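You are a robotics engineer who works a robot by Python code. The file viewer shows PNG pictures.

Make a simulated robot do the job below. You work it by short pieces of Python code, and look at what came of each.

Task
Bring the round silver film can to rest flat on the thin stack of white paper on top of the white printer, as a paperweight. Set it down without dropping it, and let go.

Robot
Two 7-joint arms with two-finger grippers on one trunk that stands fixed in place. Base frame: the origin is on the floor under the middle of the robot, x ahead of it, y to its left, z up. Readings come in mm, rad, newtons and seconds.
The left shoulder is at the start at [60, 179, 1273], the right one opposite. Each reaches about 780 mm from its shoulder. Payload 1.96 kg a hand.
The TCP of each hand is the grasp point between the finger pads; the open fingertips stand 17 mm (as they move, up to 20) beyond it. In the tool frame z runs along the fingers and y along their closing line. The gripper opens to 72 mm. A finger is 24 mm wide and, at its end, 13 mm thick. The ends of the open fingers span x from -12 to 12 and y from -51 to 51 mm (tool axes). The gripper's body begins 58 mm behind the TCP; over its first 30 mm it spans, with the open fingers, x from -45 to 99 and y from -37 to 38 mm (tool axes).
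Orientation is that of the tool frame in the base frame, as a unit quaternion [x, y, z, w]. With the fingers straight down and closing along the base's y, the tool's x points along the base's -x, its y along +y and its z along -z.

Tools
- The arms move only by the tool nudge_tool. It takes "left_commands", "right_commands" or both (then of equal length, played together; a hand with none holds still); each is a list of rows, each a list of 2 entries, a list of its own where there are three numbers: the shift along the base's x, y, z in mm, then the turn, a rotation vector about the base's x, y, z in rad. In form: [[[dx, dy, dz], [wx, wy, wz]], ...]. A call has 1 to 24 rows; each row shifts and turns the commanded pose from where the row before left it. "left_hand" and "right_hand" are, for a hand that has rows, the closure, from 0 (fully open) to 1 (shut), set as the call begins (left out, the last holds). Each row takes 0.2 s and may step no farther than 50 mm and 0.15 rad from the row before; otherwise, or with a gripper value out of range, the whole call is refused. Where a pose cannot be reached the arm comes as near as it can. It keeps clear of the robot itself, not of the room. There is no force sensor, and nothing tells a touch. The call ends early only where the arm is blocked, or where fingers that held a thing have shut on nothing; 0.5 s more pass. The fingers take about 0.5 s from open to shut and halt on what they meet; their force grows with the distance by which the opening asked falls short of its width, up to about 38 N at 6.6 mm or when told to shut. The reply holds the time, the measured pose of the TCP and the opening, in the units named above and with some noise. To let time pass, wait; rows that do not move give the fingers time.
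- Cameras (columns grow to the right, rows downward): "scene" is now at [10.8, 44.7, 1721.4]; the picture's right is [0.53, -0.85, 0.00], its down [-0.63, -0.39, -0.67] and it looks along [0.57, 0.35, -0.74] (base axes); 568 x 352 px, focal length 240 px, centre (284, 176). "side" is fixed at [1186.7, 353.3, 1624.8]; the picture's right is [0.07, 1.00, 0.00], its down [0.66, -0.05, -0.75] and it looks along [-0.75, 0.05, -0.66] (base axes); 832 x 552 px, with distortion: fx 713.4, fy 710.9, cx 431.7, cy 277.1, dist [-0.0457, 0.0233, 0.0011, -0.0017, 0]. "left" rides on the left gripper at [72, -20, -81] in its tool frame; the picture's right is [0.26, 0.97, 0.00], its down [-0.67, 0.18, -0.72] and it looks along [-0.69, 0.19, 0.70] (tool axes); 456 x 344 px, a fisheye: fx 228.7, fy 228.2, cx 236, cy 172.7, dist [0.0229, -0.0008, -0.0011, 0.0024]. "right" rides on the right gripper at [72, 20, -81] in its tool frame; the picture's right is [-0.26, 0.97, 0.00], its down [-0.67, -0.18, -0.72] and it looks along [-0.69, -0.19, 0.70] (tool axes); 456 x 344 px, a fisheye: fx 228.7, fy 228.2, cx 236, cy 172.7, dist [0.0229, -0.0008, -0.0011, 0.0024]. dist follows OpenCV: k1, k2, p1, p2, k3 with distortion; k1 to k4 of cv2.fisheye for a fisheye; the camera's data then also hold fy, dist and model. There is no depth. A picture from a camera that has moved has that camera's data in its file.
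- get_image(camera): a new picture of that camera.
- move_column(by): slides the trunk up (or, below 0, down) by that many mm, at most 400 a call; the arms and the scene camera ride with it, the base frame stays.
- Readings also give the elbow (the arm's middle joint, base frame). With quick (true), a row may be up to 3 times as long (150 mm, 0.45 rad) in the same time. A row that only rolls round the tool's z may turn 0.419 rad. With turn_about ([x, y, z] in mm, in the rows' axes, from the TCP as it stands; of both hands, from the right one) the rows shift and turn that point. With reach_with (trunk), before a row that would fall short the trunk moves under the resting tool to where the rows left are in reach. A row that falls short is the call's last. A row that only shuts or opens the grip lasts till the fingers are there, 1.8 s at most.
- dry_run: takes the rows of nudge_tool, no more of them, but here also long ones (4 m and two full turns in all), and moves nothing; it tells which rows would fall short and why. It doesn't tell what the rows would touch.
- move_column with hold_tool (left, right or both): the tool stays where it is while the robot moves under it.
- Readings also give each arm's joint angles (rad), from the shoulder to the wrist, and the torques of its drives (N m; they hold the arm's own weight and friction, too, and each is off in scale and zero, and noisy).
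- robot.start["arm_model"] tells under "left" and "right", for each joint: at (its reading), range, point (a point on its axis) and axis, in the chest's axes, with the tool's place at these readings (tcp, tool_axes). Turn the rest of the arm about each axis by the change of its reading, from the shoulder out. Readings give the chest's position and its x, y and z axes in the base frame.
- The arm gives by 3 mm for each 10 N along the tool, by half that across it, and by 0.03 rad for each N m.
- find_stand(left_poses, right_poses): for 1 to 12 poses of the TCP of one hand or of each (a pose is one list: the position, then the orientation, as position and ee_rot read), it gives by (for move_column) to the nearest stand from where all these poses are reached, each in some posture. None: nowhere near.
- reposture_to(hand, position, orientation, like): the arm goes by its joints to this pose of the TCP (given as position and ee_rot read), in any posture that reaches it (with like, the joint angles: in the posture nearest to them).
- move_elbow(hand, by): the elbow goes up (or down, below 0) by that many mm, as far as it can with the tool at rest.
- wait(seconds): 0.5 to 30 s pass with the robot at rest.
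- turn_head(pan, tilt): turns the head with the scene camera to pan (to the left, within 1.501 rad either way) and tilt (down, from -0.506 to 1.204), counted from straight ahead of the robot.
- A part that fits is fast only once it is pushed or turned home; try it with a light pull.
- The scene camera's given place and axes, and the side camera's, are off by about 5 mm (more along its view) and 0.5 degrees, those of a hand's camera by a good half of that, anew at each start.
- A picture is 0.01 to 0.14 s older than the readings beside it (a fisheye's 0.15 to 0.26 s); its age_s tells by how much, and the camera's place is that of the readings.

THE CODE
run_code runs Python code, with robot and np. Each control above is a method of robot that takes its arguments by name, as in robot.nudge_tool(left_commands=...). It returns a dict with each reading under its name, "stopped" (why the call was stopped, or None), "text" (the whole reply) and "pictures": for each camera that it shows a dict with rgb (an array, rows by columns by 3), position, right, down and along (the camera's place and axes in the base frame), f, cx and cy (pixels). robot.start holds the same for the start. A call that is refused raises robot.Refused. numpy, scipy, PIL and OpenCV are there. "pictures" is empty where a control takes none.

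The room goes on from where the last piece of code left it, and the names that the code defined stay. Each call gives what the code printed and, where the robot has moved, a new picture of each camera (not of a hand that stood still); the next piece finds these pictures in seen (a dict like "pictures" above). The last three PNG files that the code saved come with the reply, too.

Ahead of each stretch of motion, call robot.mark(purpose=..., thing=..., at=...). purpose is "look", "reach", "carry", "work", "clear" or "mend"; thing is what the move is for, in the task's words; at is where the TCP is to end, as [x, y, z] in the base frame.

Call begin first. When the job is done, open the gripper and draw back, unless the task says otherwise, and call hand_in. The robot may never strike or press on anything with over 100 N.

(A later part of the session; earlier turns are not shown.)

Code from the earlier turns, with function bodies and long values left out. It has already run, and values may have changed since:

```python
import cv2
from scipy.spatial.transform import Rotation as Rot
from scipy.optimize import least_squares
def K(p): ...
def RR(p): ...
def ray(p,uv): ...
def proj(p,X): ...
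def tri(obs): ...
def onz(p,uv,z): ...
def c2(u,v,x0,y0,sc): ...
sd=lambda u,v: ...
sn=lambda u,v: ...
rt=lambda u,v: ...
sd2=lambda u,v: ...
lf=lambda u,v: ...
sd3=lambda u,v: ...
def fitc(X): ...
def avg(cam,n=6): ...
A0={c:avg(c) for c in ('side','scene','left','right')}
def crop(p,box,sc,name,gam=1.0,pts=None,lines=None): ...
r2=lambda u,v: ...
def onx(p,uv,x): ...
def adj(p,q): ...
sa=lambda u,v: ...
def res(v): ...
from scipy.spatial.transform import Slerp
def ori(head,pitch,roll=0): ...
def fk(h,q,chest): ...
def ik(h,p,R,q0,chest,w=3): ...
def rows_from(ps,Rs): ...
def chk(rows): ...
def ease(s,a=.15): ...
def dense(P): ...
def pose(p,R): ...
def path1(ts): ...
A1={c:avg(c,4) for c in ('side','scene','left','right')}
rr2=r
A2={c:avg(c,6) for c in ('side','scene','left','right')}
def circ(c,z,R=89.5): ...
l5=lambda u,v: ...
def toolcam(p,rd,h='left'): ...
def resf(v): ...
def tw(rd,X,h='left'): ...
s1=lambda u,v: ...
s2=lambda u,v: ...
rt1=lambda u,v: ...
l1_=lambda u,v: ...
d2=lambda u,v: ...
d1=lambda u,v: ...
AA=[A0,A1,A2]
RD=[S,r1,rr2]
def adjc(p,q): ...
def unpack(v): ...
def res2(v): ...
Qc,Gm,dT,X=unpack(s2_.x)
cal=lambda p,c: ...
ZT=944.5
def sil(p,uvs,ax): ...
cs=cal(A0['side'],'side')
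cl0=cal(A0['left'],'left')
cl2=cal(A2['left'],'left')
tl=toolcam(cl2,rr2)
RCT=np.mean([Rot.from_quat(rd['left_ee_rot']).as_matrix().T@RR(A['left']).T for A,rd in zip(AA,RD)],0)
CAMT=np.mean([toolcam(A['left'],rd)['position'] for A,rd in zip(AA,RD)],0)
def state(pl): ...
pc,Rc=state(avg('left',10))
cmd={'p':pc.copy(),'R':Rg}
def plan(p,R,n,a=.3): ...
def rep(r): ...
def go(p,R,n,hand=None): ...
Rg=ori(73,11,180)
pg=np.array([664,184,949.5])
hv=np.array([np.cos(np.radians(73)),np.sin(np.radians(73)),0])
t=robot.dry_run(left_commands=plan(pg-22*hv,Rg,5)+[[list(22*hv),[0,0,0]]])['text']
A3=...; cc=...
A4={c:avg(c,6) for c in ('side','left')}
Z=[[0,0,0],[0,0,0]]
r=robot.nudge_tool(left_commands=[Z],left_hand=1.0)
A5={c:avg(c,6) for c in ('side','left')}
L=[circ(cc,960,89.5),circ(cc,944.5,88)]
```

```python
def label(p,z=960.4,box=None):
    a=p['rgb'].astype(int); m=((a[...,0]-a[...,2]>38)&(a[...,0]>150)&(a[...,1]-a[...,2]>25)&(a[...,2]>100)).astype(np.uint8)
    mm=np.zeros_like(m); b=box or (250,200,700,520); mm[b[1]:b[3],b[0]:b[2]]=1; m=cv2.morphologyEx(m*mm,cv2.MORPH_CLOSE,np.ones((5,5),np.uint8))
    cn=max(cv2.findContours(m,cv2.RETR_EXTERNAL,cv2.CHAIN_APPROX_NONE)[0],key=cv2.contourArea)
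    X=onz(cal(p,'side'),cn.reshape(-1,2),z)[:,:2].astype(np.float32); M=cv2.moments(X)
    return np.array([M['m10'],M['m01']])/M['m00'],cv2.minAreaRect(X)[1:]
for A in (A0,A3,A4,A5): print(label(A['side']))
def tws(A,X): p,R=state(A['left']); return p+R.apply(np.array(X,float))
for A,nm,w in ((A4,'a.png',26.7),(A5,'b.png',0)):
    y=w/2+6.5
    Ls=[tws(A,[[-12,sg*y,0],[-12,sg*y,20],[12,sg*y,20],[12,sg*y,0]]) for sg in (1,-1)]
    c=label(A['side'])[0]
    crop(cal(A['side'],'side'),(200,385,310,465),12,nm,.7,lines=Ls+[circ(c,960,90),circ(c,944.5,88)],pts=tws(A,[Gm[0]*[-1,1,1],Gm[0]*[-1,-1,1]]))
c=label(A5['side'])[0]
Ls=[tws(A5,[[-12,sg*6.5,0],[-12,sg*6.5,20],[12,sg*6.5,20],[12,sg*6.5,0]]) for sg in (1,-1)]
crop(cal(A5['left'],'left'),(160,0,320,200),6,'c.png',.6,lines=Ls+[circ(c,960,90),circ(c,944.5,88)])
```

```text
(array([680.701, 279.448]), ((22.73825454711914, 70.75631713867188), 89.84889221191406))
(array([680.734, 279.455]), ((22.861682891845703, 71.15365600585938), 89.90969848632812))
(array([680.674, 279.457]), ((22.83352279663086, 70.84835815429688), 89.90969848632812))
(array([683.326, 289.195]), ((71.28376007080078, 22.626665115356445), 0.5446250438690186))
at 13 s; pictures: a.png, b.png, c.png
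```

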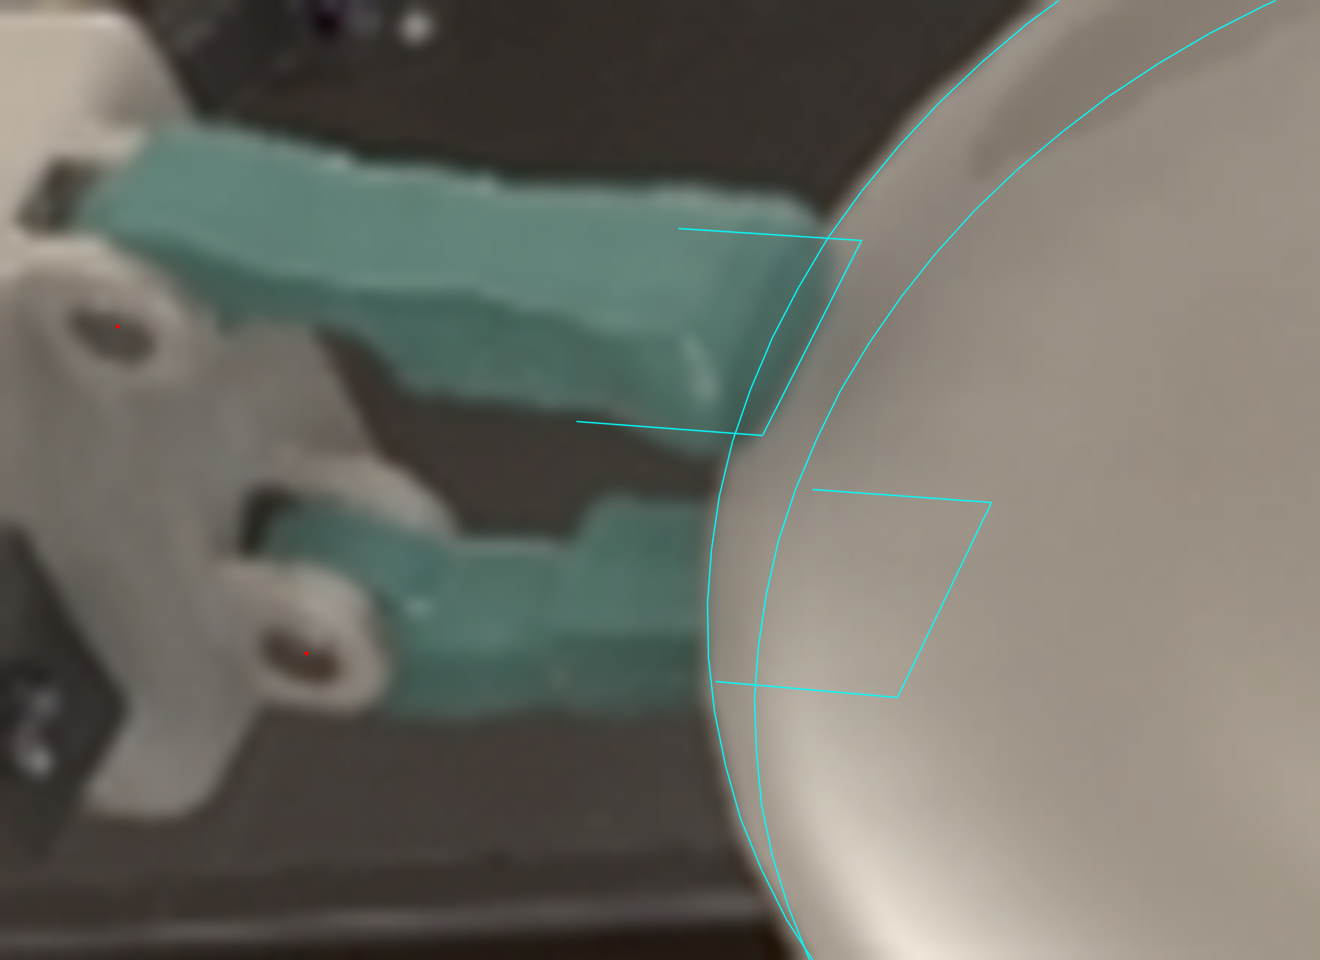

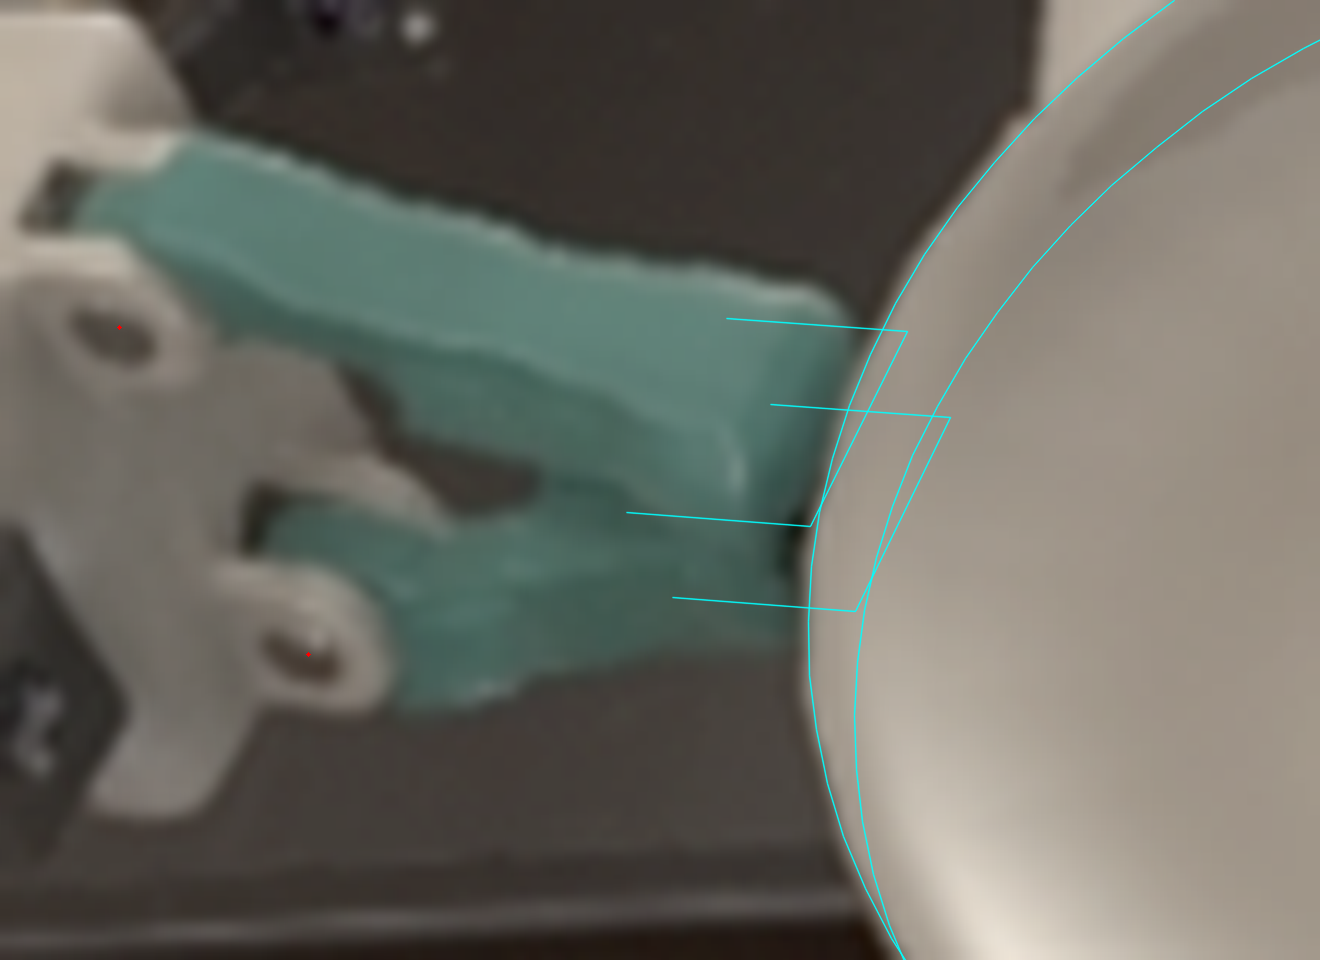

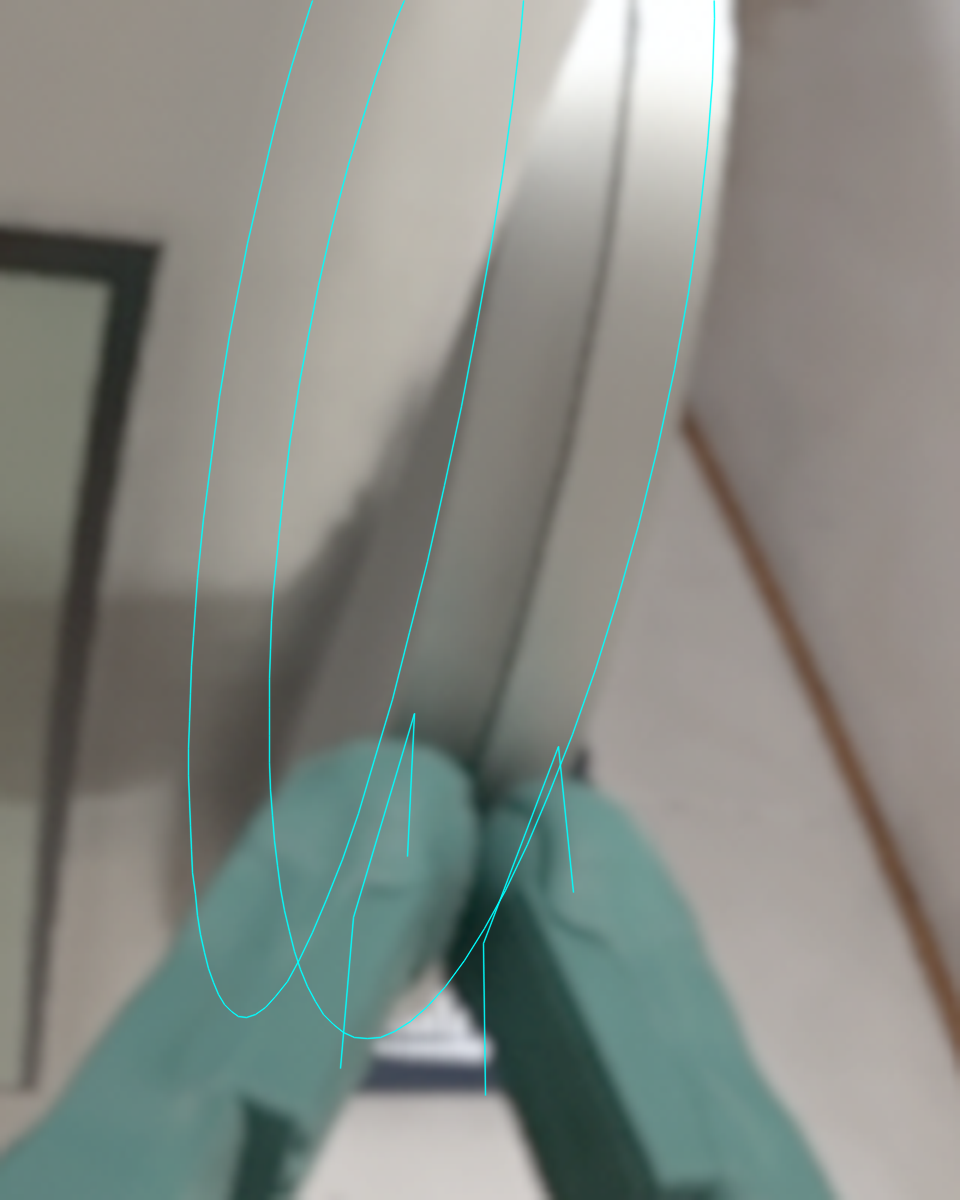

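```python
from scipy.interpolate import PchipInterpolator
def fingerpts(w,sg):
    # outline of one finger (y,z) at full opening, turned about its pivot
    a=np.linspace(0,2*np.pi,20); tip=np.c_[44.3+6.7*np.cos(a),10.3+6.7*np.sin(a)]
    sh=np.vstack([np.linspace([50.9,9],[39,-52],25),np.linspace([37.7,11],[29,-22],12)])
    P=[]
    for yz in np.vstack([tip,sh]):
        hw=np.interp(yz[1],[-8,4],[8.5,12]); th=-(72-w)/2/62.
        d=yz-[25,-51]; y=25+d[0]*np.cos(th)+d[1]*np.sin(th); z=-51-d[0]*np.sin(th)+d[1]*np.cos(th)
        P+=[[x,sg*y,z] for x in (-hw,0,hw)]
    return np.array(P)
BODY=np.array([[x,y,z] for x in np.linspace(-45,99,10) for y in (-38,0,38) for z in (-58,-85,-112)]+[[48*np.cos(a),48*np.sin(a),z] for a in np.linspace(0,6.28,16) for z in np.linspace(-110,-235,6)])
def d_can(X,c,z0=944.5,z1=960.3):
    a=np.hypot(X[:,0]-c[0],X[:,1]-c[1])-90; b=np.abs(X[:,2]-(z0+z1)/2)-(z1-z0)/2
    return (np.hypot(np.maximum(a,0),np.maximum(b,0))+np.minimum(np.maximum(a,b),0)).min()
def d_pr(X):
    lo=np.array([402,209.5,600]);hi=np.array([803,629,944.5]); q=np.abs(X-(lo+hi)/2)-((hi-lo)/2-17)
    return (np.linalg.norm(np.maximum(q,0),axis=1)+np.minimum(q.max(1),0)-17).min()
def spline(W,n,a=.2):
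    W=np.array(W,float); d=np.r_[0,np.cumsum(np.linalg.norm(np.diff(W,axis=0)*[1,1,1,3,3],axis=1))]
    V=PchipInterpolator(d/d[-1],W)(np.clip(ease(np.linspace(0,1,n+1),a),0,1))
    return V[:,:3],[ori(v[3],v[4],180) for v in V]
c=label(A5['side'])[0]; u=np.array([np.cos(np.radians(79)),np.sin(np.radians(79)),0])
Rh=ori(45,-40,180); FL=fingerpts(72,-1); Xr=Rh.apply(FL)
zh=944.5+3.5-Xr[:,2].min(); cand=Xr[Xr[:,2]+zh<961]; cp=cand[np.argmin(cand@u)]; print(zh,cp)
ph=np.r_[c,0]+90*u-cp; ph[2]=zh; print(ph,d_can(ph+Xr,c))
p0=cmd['p']; pa=p0+[-6,-12,40]
Wa=[[*p0,73,11],[*(p0+[-3,-8,8]),73,11],[*pa,72,6]]
Wb=[Wa[-1],[665,215,1040,65,-8],[700,350,1045,50,-33],[*(ph+10*u+[0,0,27]),45,-40],[*(ph+9*u),45,-40]]
PA,RA=spline(Wa,4,.3); PB,RB=spline(Wb,16)
HO=np.vstack([FL,fingerpts(72,1),BODY]); q=np.array(r['left_joint angles']); chn=np.array(r['chest position'])
for p,R in zip(PB,RB):
    X=p+R.apply(HO); q,err=ik('left',p,R,q,chn); pts=fk('left',q,chn)[2]
    print(p.round(0),round(d_can(X,c),1),round(d_pr(X),1),round(d_pr(dense(pts[1:]))),q.round(2),round(err,1))
rows=rows_from(PA,RA)+rows_from(PB,RB); print(chk(rows))
print(robot.dry_run(left_commands=rows+[[list(-40*u),[0,0,0]]])['text'])
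```

```text
995.2519588673389 [-17.121 -30.912 -34.709]
[717.62  408.454 995.252] 0.24311928040299335
[658. 172. 991.] 7.3 18.2 156 [-0.37  1.31 -0.14  0.69  1.61 -1.58 -2.72] 0.1
[658. 174. 995.] 6.0 18.8 156 [-0.37  1.28 -0.13  0.72  1.61 -1.57 -2.72] 0.0
[ 659.  180. 1005.] 1.7 22.1 156 [-0.36  1.2  -0.12  0.8   1.62 -1.53 -2.71] 0.0
[ 661.  191. 1022.] 10.4 31.0 157 [-0.34  1.1  -0.1   0.9   1.63 -1.46 -2.72] 0.0
[ 663.  206. 1037.] 24.8 41.4 159 [-0.3   0.99 -0.07  0.98  1.65 -1.37 -2.75] 0.0
[ 667.  223. 1041.] 28.5 44.3 155 [-0.25  0.92 -0.04  1.05  1.68 -1.27 -2.77] 0.0
[ 671.  243. 1042.] 29.8 45.6 150 [-0.18  0.87 -0.02  1.09  1.71 -1.17 -2.82] 0.0
[ 677.  266. 1043.] 31.1 46.9 148 [-0.11  0.83  0.01  1.11  1.75 -1.07 -2.9 ] 0.0
[ 683.  289. 1044.] 32.5 48.3 149 [ 0.    0.82  0.1   1.09  1.78 -0.99 -3.  ] 0.1
[ 690.  313. 1045.] 33.8 49.6 146 [ 0.26  0.82  0.44  1.15  1.58 -1.   -3.  ] 14.9
[ 697.  337. 1045.] 34.8 50.6 143 [ 0.33  0.8   0.46  1.2   1.57 -0.91 -3.  ] 32.4
[ 703.  362. 1044.] 34.9 50.7 137 [ 0.38  0.79  0.44  1.22  1.57 -0.81 -3.  ] 49.6
[ 712.  393. 1038.] 29.9 45.7 125 [ 0.42  0.8   0.39  1.23  1.57 -0.68 -3.  ] 68.1
[ 719.  416. 1028.] 25.6 35.9 112 [ 0.43  0.82  0.33  1.22  1.57 -0.59 -3.  ] 79.2
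[ 720.  418. 1015.] 18.4 23.1 102 [ 0.43  0.84  0.32  1.21  1.57 -0.57 -3.  ] 76.6
[ 719.  418. 1000.] 10.8 8.6 91 [ 0.42  0.87  0.31  1.2   1.57 -0.57 -3.  ] 71.7
[719. 417. 995.] 8.2 3.5 87 [ 0.42  0.88  0.31  1.2   1.57 -0.57 -3.  ] 69.9
(np.float64(32.68526272379128), np.float64(0.09198226103863259))
left hand would fall short: row 13, 14, 15, 16, 17 (row 13: joint 7 at its end (1 is at the shoulder); short by 17.0 mm and 0.052 rad; another posture of the arm reaches the last pose; with reach_with the robot looks for a place from which the rows are in reach)
at 13 s; pictures: scene, side
```

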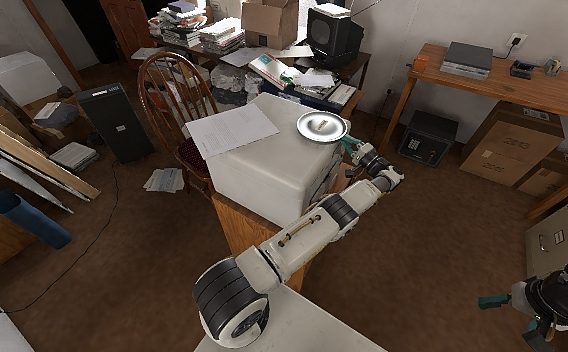

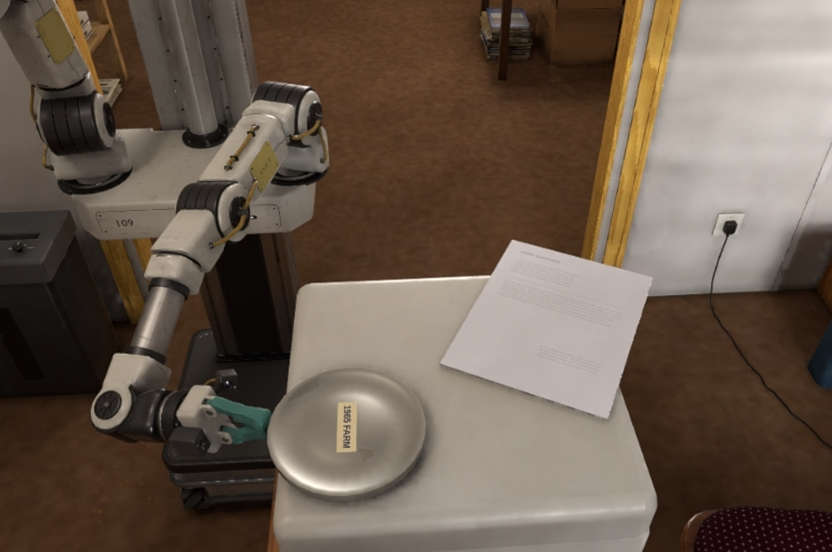

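```python
u=np.array([np.cos(np.radians(76)),np.sin(np.radians(76)),0])
Rh=ori(-10,-35,180); FL=fingerpts(36,-1); FU=fingerpts(36,1); Xr=Rh.apply(FL)
zh=944.5+4-Xr[:,2].min(); cp=Rh.apply(FL[:60][0::3].mean(0)); print(zh,cp)
ph=np.r_[c,0]+90*u-cp; ph[2]=zh; print(ph,d_can(ph+Xr,c),d_can(ph+Rh.apply(FU),c),d_can(ph+Rh.apply(BODY),c))
HO=np.vstack([FL,FU,BODY])
qa=np.array(r['left_joint angles']); qh=np.array([.4,.9,-.1,1.,1.,.6,-2.7])
for _ in range(3): qh,err=ik('left',ph+8*u,Rh,qh,chn)
print(qh,err)
def jpath(Wp,qa,qb,Ra,Rb,n,t0=0.,t1=1.):
    Wp=np.array(Wp,float); d=np.r_[0,np.cumsum(np.linalg.norm(np.diff(Wp,axis=0),axis=1))]
    ts=np.linspace(0,1,n+1); P=PchipInterpolator(d/d[-1],Wp)(np.clip(ease(ts,.15),0,1)); tr=ease(np.clip((ts-t0)/(t1-t0),0,1),.12)
    Rs=[];qs=[]
    for p,t in zip(P,tr):
        qq=qa+t*(qb-qa)
        def f(v):
            a=qq.copy(); a[[0,1,3]]=v; return fk('left',a,chn)[0]-p
        qq[[0,1,3]]=least_squares(f,qq[[0,1,3]]).x
        Rs.append(fk('left',qq,chn)[1]);qs.append(qq)
    Rs[0]=Ra;Rs[-1]=Rb
    return P,Rs,np.array(qs)
PA,RA,QA=jpath([p0,p0+[-3,-9,14],p0+[-3,-6,55],[680,260,1030],[712,375,1025],ph+9*u+[0,0,22],ph+8*u],qa,qh,cmd['R'],Rh,21,.05,.92)
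for p,R,q in zip(PA,RA,QA):
    X=p+R.apply(HO); print(p.round(0),round(d_can(X,c),1),round(d_pr(X),1),round(d_pr(dense(fk('left',q,chn)[2][1:]))),q.round(2))
rowsA=rows_from(PA,RA); print(chk(rowsA))
pb=ph-31*u; c2_=c-31*u[:2]; print(c2_)
qb=qh
for _ in range(3): qb,err=ik('left',pb,Rh,qb,chn)
pp2=np.array([645,137,951.]); qp=qa
for _ in range(3): qp,err=ik('left',pp2,Rg,qp,chn)
print(qb,qp,err)
WB=[pb,pb+[1,3,22],[700,340,1025],[665,220,1025],pp2+[0,3,45],pp2]
PB,RB,QB=jpath(WB,qb,qp,Rh,Rg,20,.06,.97)
print([(round(d_can(p+R.apply(HO),c2_)),round(d_pr(p+R.apply(HO)))) for p,R in zip(PB,RB)],chk(rows_from(PB,RB)))
print(robot.dry_run(left_commands=rowsA+[[list(-39*u),[0,0,0]]])['text'])
ia=[0,2,4,6,8,10,12,14,16,18,21]
print(robot.dry_run(left_commands=rows_from(list(PA[ia])+list(PB[::2]),[RA[i] for i in ia]+RB[::2]))['text'])
```

```text
984.0575075206115 [ -6.145 -11.093 -29.176]
[711.244 387.615 984.058] -0.2275290259615872 31.422250726300426 25.897163145990476
[ 0.424  1.014 -0.074  0.831  0.988  0.677 -2.786] 2.3299184831374474e-07
[664. 184. 951.] 9.5 -2.1 136 [-0.33  1.57 -0.18  0.37  1.57 -1.61 -2.73]
[663. 182. 953.] 7.3 0.2 138 [-0.34  1.54 -0.18  0.42  1.57 -1.61 -2.73]
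[662. 177. 960.] 1.8 6.8 142 [-0.37  1.42 -0.18  0.63  1.56 -1.58 -2.73]
[661. 176. 974.] 0.0 14.6 143 [-0.39  1.25 -0.17  0.89  1.54 -1.49 -2.73]
[661. 177. 994.] 5.9 29.2 144 [-0.4   1.06 -0.17  1.13  1.5  -1.35 -2.74]
[ 661.  179. 1007.] 16.3 39.7 146 [-0.4   0.92 -0.16  1.29  1.47 -1.2  -2.74]
[ 663.  188. 1015.] 19.6 43.0 142 [-0.36  0.82 -0.15  1.4   1.43 -1.06 -2.74]
[ 666.  204. 1021.] 24.6 43.3 135 [-0.31  0.74 -0.15  1.46  1.4  -0.92 -2.75]
[ 671.  224. 1026.] 29.1 44.9 128 [-0.24  0.68 -0.14  1.5   1.36 -0.78 -2.75]
[ 676.  245. 1029.] 31.8 47.6 125 [-0.17  0.64 -0.13  1.52  1.32 -0.63 -2.75]
[ 681.  264. 1030.] 32.5 48.3 125 [-0.1   0.62 -0.13  1.52  1.29 -0.49 -2.76]
[ 686.  281. 1030.] 32.4 48.2 129 [-0.03  0.61 -0.12  1.5   1.25 -0.35 -2.76]
[ 692.  299. 1030.] 32.2 48.0 133 [ 0.04  0.62 -0.11  1.46  1.21 -0.21 -2.76]
[ 697.  316. 1029.] 31.9 47.7 136 [ 0.11  0.65 -0.11  1.41  1.18 -0.07 -2.77]
[ 703.  334. 1028.] 31.3 47.1 138 [ 0.18  0.68 -0.1   1.33  1.14  0.08 -2.77]
[ 708.  351. 1027.] 30.5 46.3 139 [ 0.25  0.73 -0.1   1.24  1.11  0.22 -2.77]
[ 711.  367. 1026.] 29.3 45.1 140 [ 0.31  0.79 -0.09  1.14  1.07  0.36 -2.78]
[ 713.  382. 1022.] 26.0 41.8 139 [ 0.37  0.86 -0.08  1.02  1.03  0.5  -2.78]
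[ 713.  396. 1009.] 15.6 28.3 128 [ 0.41  0.95 -0.08  0.89  1.    0.62 -2.78]
[713. 396. 996.] 9.1 16.0 118 [ 0.42  0.99 -0.07  0.84  0.99  0.67 -2.79]
[713. 396. 987.] 8.2 7.1 110 [ 0.42  1.01 -0.07  0.83  0.99  0.68 -2.79]
[713. 395. 984.] 7.8 4.0 107 [ 0.42  1.01 -0.07  0.83  0.99  0.68 -2.79]
(np.float64(21.811099792696606), np.float64(0.14903434168050322))
[675.827 259.116]
[ 0.388  0.879 -0.022  1.069  1.03   0.562 -2.867] [-0.425  1.53  -0.159  0.449  1.588 -1.694 -2.756] 5.410559918190032e-06
[(0, 4), (1, 7), (3, 17), (14, 30), (27, 43), (28, 44), (28, 44), (28, 43), (27, 43), (27, 43), (27, 43), (27, 43), (27, 45), (23, 49), (17, 53), (16, 57), (14, 57), (10, 51), (11, 46), (15, 45), (18, 45)] (np.float64(22.23462637506993), np.float64(0.1534814953170457))
every row is in reach
every row is in reach
at 13 s; pictures: scene, side
```

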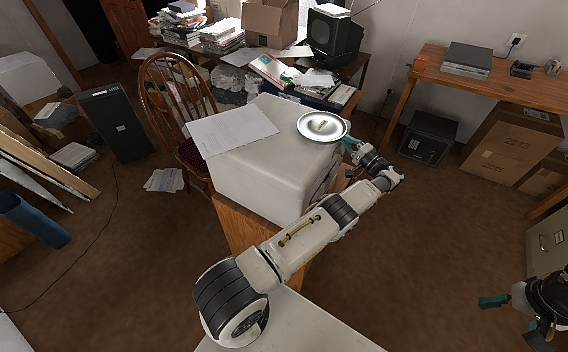

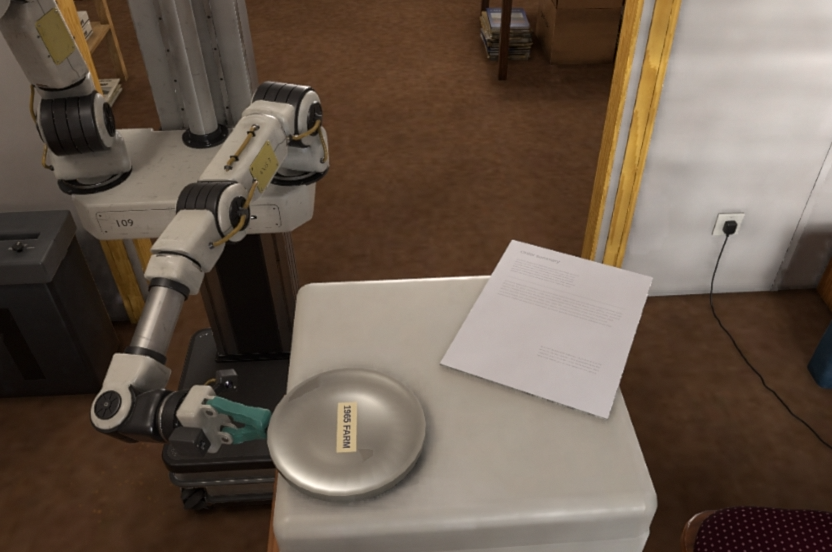

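```python
ph[2]=zh+1.3
PA,RA,QA=jpath([p0+[-2,-6,1],p0+[-5,-16,14],p0+[-5,-13,58],[680,260,1030],[712,375,1025],ph+11*u+[0,0,22],ph+10*u],qa,qh,cmd['R'],Rh,22,.05,.93)
PA=np.vstack([p0,PA]); RA=[RA[0]]+RA
PA[2]=(PA[1]+PA[3])/2
print([(round(d_can(p+R.apply(HO),c)),round(d_pr(p+R.apply(HO)))) for p,R in zip(PA,RA)])
rowsA=rows_from(PA,RA); print(chk(rowsA))
t=robot.dry_run(left_commands=rowsA)['text']; print(t)
if 'every row' in t and chk(rowsA)[1]<.15:
    robot.mark(purpose="mend",thing="round silver film can",at=[float(v) for v in PA[-1]])
    r=robot.nudge_tool(left_commands=rowsA,left_hand=0.5); cmd['p']=PA[-1].copy(); cmd['R']=Rh; rep(r)
    A6={k:avg(k,6) for k in ('side','left')}; print(state(A6['left'])[0])
    Ls=[circ(c,960,90),circ(c,944.5,88)]
    crop(cal(A6['side'],'side'),(250,330,520,510),5,'a.png',.8,lines=Ls,pts=tws(A6,FL[:60]))
    crop(cal(A6['left'],'left'),(60,0,400,260),4,'b.png',.8,lines=Ls,pts=tws(A6,FL[:60]))
```

```text
[(10, -2), (9, 4), (7, 8), (7, 13), (7, 19), (10, 32), (21, 44), (24, 47), (24, 47), (28, 45), (31, 47), (32, 48), (32, 48), (32, 48), (32, 48), (32, 48), (31, 47), (30, 46), (29, 45), (25, 41), (17, 28), (11, 17), (10, 8), (10, 5)]
(np.float64(21.94111016352575), np.float64(0.13884568425419583))
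every row is in reach
stopped None pos [711.1, 401.3, 983.6] cmd [713.7 397.3 985.4] rot err [-0.004 -0.004  0.   ] w 36.1
 q [0.529, 1.0, 0.148, 0.855, 0.77, 0.62, -2.73] tq [0.34, -17.5, 1.36, -7.1, 0.6, -0.41, 0.02] chest [2.4, 1.4, 1028.0]
[710.84  399.196 984.058]
at 18 s; pictures: scene, left, side, a.png, b.png
```

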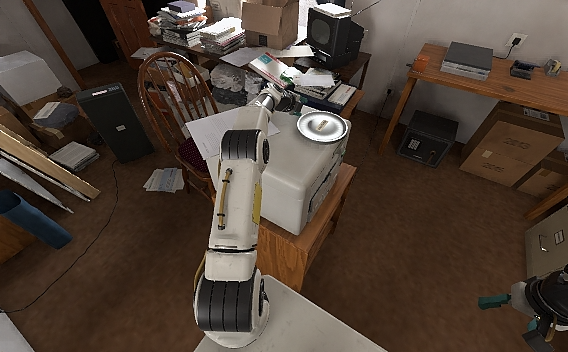

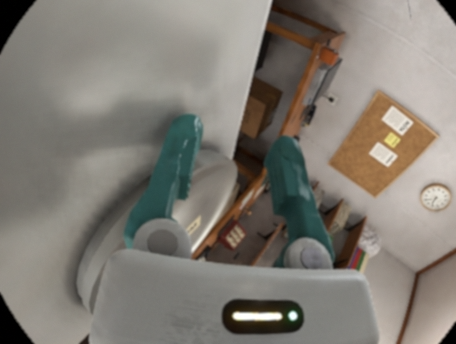

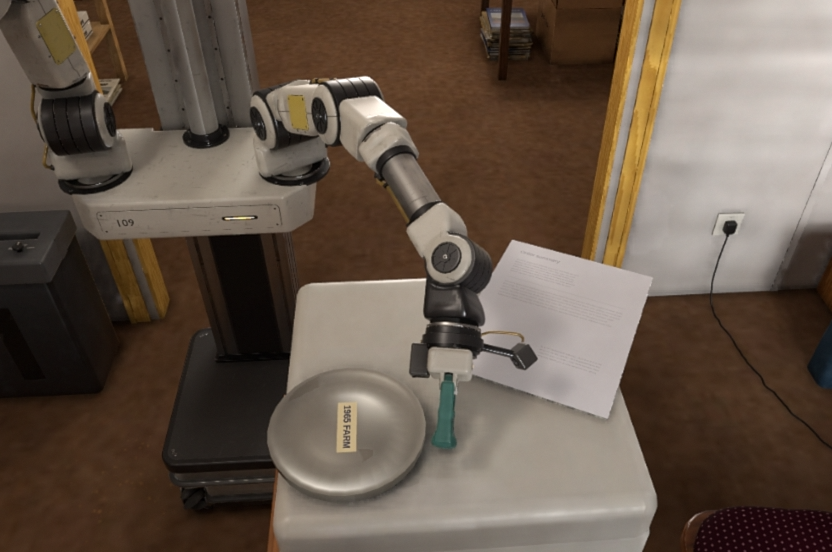

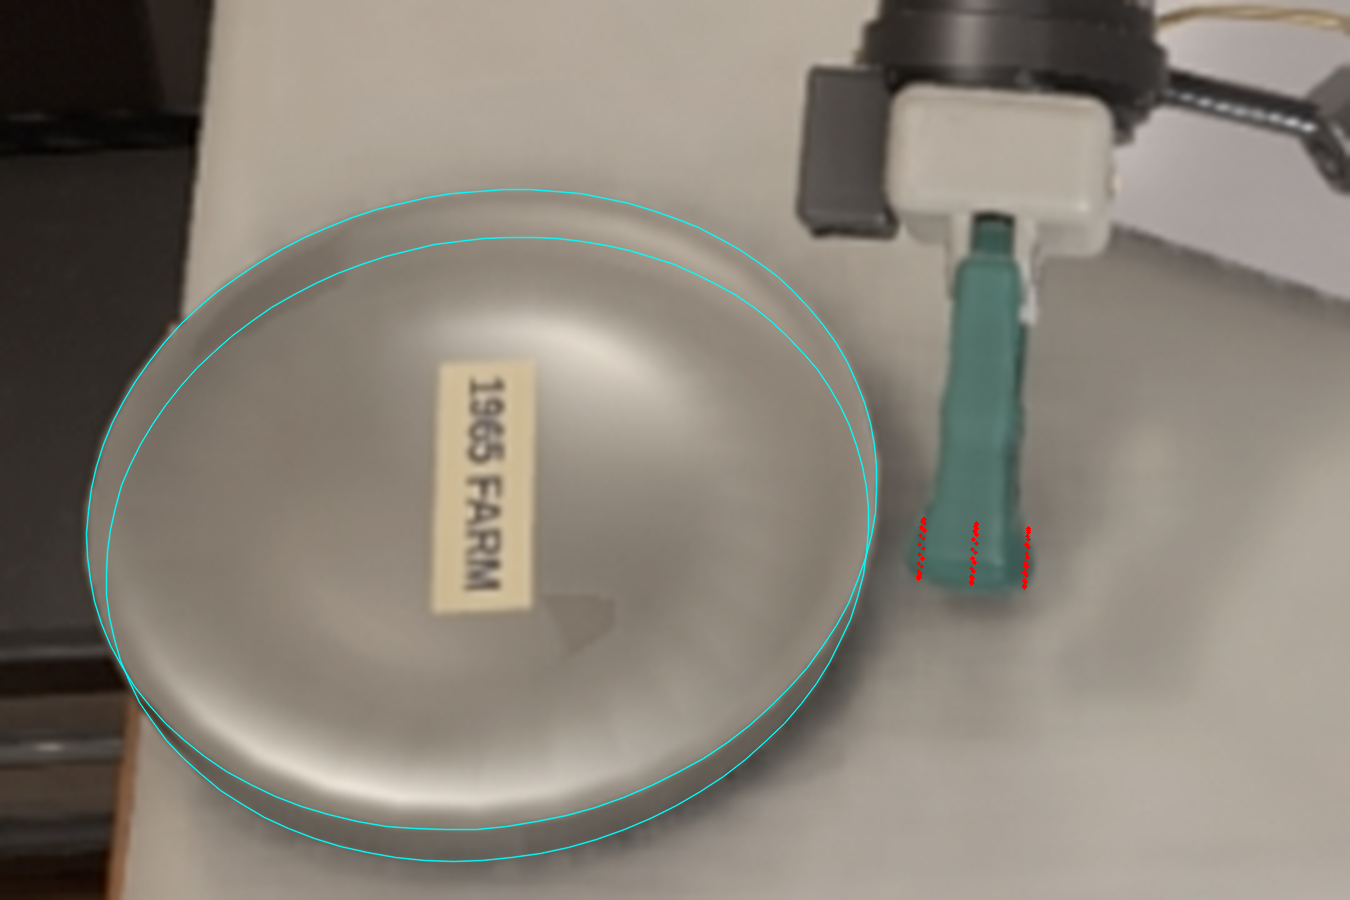

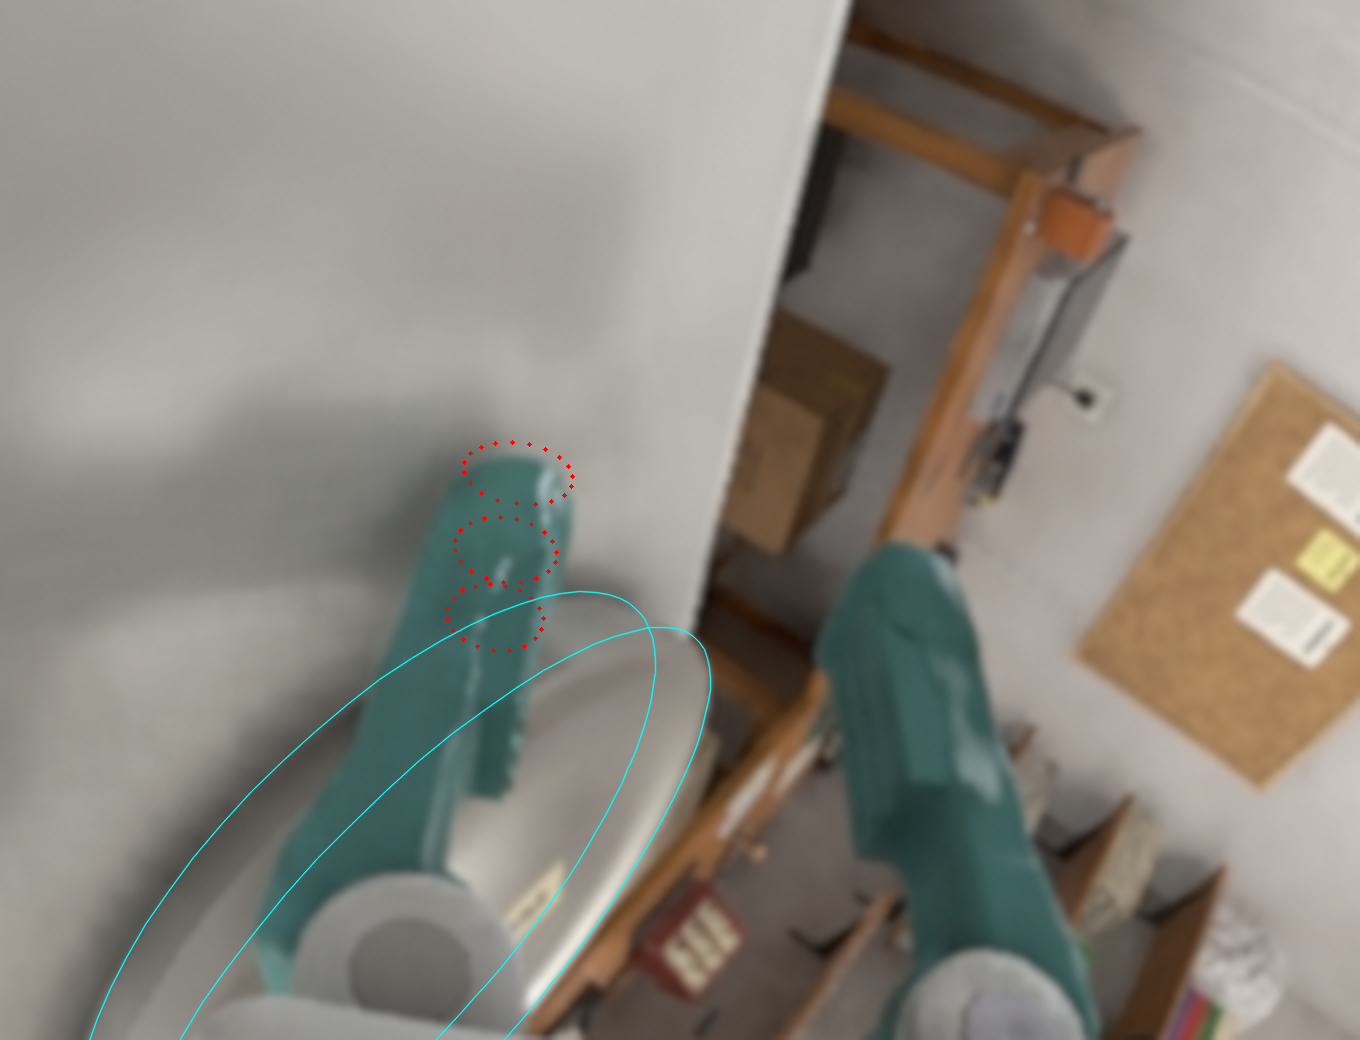

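```python
pb=cmd['p']-41*u+[1.5,0,-0.5]
robot.mark(purpose="mend",thing="round silver film can",at=[float(v) for v in pb])
r=go(pb,Rh,7)
A7={k:avg(k,4) for k in ('side','left')}; print(state(A7['left'])[0],label(A7['side']))
```

```text
stopped None pos [703.7, 357.3, 983.1] cmd [705.2 357.5 984.9] rot err [-0.002 -0.002 -0.   ] w 36.1
 q [0.511, 0.874, 0.209, 1.087, 0.798, 0.487, -2.775] tq [-0.65, -15.99, 1.65, -6.86, 0.41, -0.27, 0.07] chest [2.2, 1.4, 1028.0]
[703.402 357.45  984.338] (array([677.604, 261.35 ]), ((22.596939086914062, 71.11457061767578), 89.77851867675781))
at 20 s; pictures: scene, left, side
```

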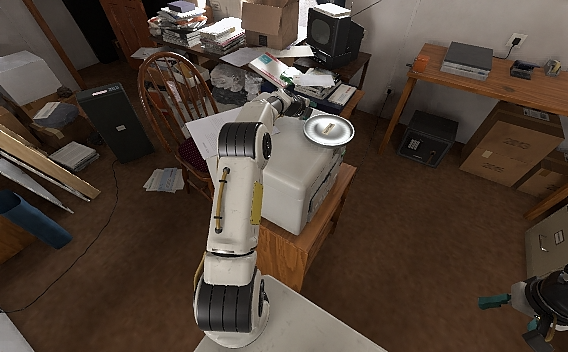

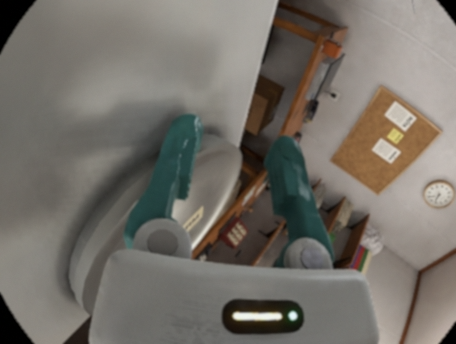

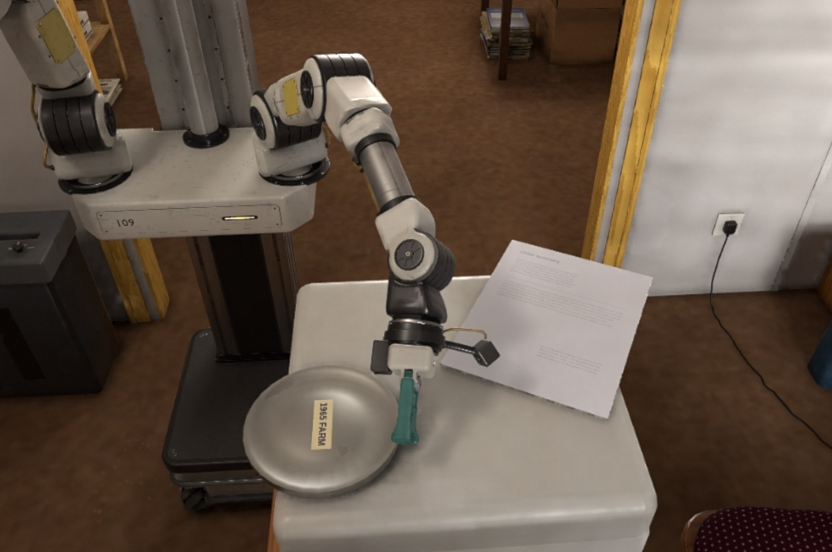

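```python
c=label(A7['side'])[0]; Rg=ori(73,12,180); pg=np.array([661.5,184,951.2])
pp2=np.array([647,140,951.2]); qp=qa
for _ in range(3): qp,err=ik('left',pp2,Rg,qp,chn)
qb=np.array(r['left_joint angles'])
for _ in range(2): qb,err=ik('left',pb,Rh,qb,chn)
WB=[pb,pb+[1,5,16],[700,345,1022],[665,225,1022],pp2+[0,1,45],pp2]
PB,RB,QB=jpath(WB,qb,qp,Rh,Rg,21,.06,.97); rowsB=rows_from(PB,RB)
print([(round(d_can(p+R.apply(HO),c)),round(d_pr(p+R.apply(HO)))) for p,R in zip(PB,RB)],chk(rowsB))
t=robot.dry_run(left_commands=rowsB+[[list(pg-pp2),[0,0,0]]])['text']; print(t)
if 'every row' in t and chk(rowsB)[1]<.15:
    robot.mark(purpose="reach",thing="round silver film can",at=[float(v) for v in pg])
    r=robot.nudge_tool(left_commands=rowsB); cmd['p']=PB[-1].copy(); cmd['R']=Rg; rep(r)
    A8={k:avg(k,6) for k in ('side','left')}; print(state(A8['left'])[0],label(A8['side']))
    Ls=[circ(c,960.3,90),circ(c,944.5,88)]
    crop(cal(A8['left'],'left'),(120,40,340,230),5,'a.png',.7,lines=Ls)
```

```text
[(-2, 5), (-1, 8), (3, 15), (12, 27), (25, 40), (25, 41), (25, 41), (25, 40), (24, 40), (24, 40), (24, 40), (24, 40), (24, 41), (22, 44), (19, 48), (15, 53), (16, 57), (14, 55), (9, 48), (10, 43), (14, 42), (17, 42)] (np.float64(21.749295724593388), np.float64(0.15009680641286857))
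every row is in reach
at 20 s; pictures: scene, side
```

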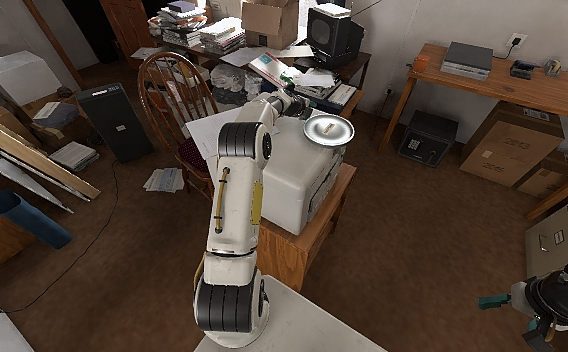

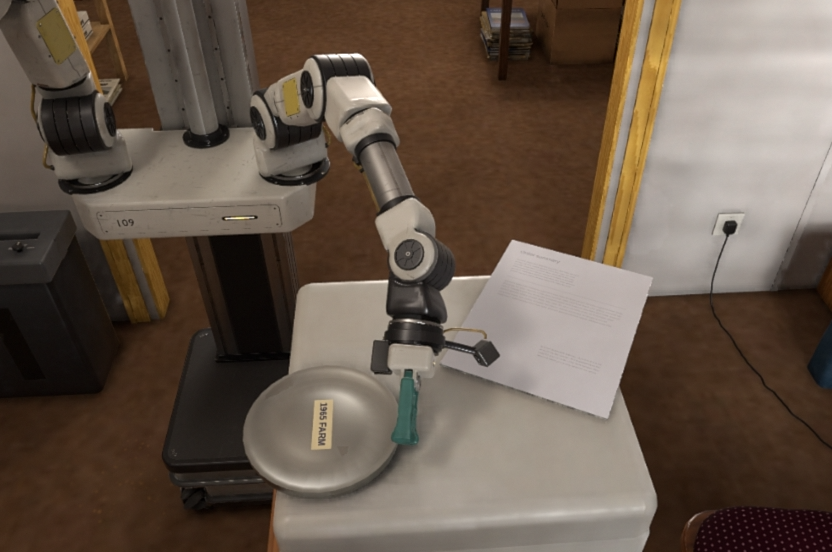

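```python
PB,RB,QB=jpath(WB,qb,qp,Rh,Rg,23,.06,.97); rowsB=rows_from(PB,RB); print(chk(rowsB))
t=robot.dry_run(left_commands=rowsB+[[list(pg-pp2),[0,0,0]]])['text']; print(t)
if 'every row' in t and chk(rowsB)[1]<.15:
    robot.mark(purpose="reach",thing="round silver film can",at=[float(v) for v in pg])
    r=robot.nudge_tool(left_commands=rowsB); cmd['p']=PB[-1].copy(); cmd['R']=Rg; rep(r)
    A8={k:avg(k,6) for k in ('side','left')}; print(state(A8['left'])[0],label(A8['side']))
    Ls=[circ(c,960.3,90),circ(c,944.5,88)]
    crop(cal(A8['left'],'left'),(120,40,340,230),5,'a.png',.7,lines=Ls)
```

```text
(np.float64(19.892254652159806), np.float64(0.1406672571095096))
every row is in reach
stopped None pos [646.6, 140.6, 951.5] cmd [647.  140.  951.2] rot err [0.006 0.    0.001] w 36.1
 q [-0.433, 1.532, -0.209, 0.454, 1.614, -1.688, -2.751] tq [-0.42, -17.5, -1.67, -6.1, -1.1, -0.42, 0.0] chest [2.4, -0.1, 1026.5]
[645.699 139.353 950.503] (array([677.623, 261.073]), ((22.97263526916504, 71.01458740234375), 89.98871612548828))
at 26 s; pictures: scene, left, side, a.png
```

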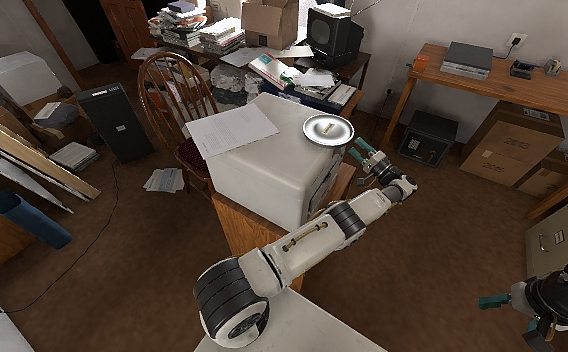

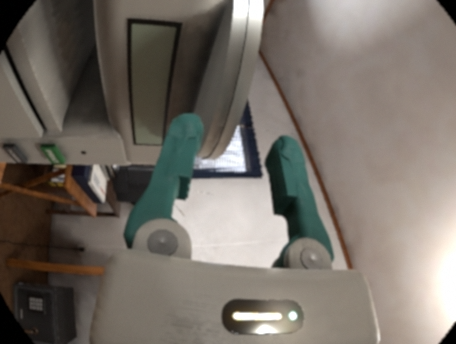

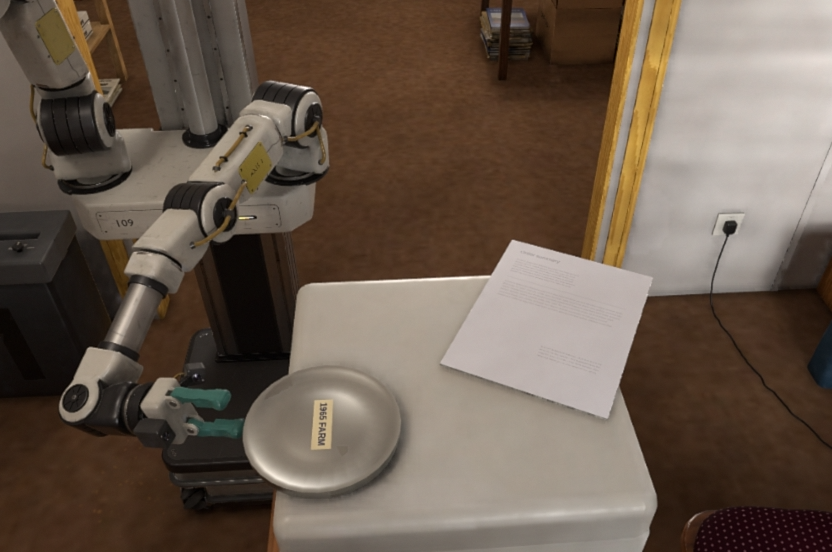

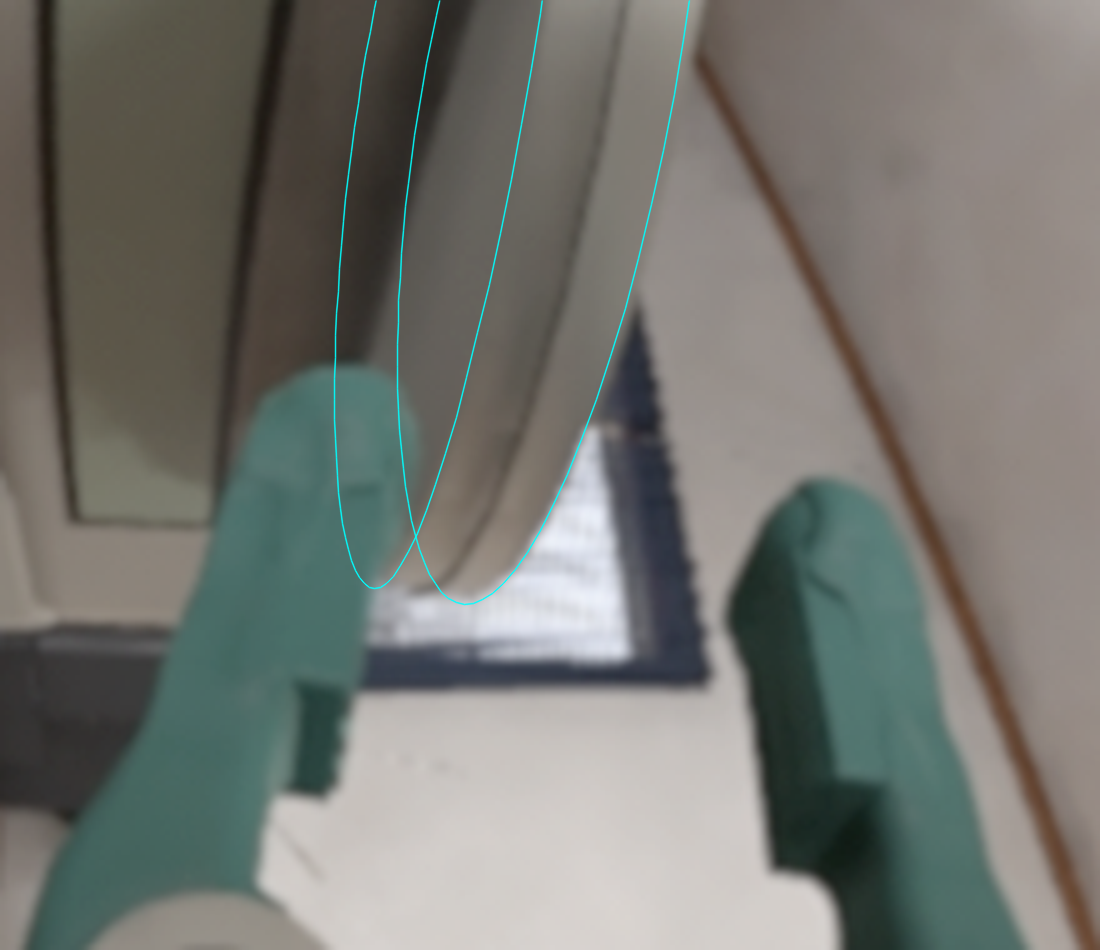

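```python
pg=np.array([662,185,951.2])
r=go(pg,Rg,6,hand=0.63)
r=robot.nudge_tool(left_commands=[Z],left_hand=1.0); rep(r)
A9={k:avg(k,6) for k in ('side','left')}; print(state(A9['left'])[0],label(A9['side']))
crop(cal(A9['left'],'left'),(120,20,340,230),5,'a.png',.7,lines=Ls)
crop(cal(A9['side'],'side'),(180,350,440,510),5,'b.png',.8,lines=Ls[:1])
```

```text
stopped None pos [661.0, 184.6, 950.2] cmd [662.  185.  951.2] rot err [ 0.007  0.    -0.001] w 26.7
 q [-0.36, 1.506, -0.216, 0.508, 1.59, -1.613, -2.709] tq [0.12, -18.01, -1.95, -5.64, -1.14, -0.43, 0.05] chest [2.4, -0.0, 1026.5]
stopped None pos [660.7, 185.0, 950.1] cmd [662.  185.  951.2] rot err [ 0.007  0.003 -0.001] w 16.8
 q [-0.36, 1.501, -0.216, 0.518, 1.59, -1.613, -2.704] tq [0.0, -17.34, -2.09, -6.22, -1.18, -0.55, 0.0] chest [2.5, -0.0, 1026.5]
[660.309 183.802 950.632] (array([677.666, 261.127]), ((22.949369430541992, 71.04680633544922), 89.67089080810547))
at 29 s; pictures: scene, left, side, a.png, b.png
```

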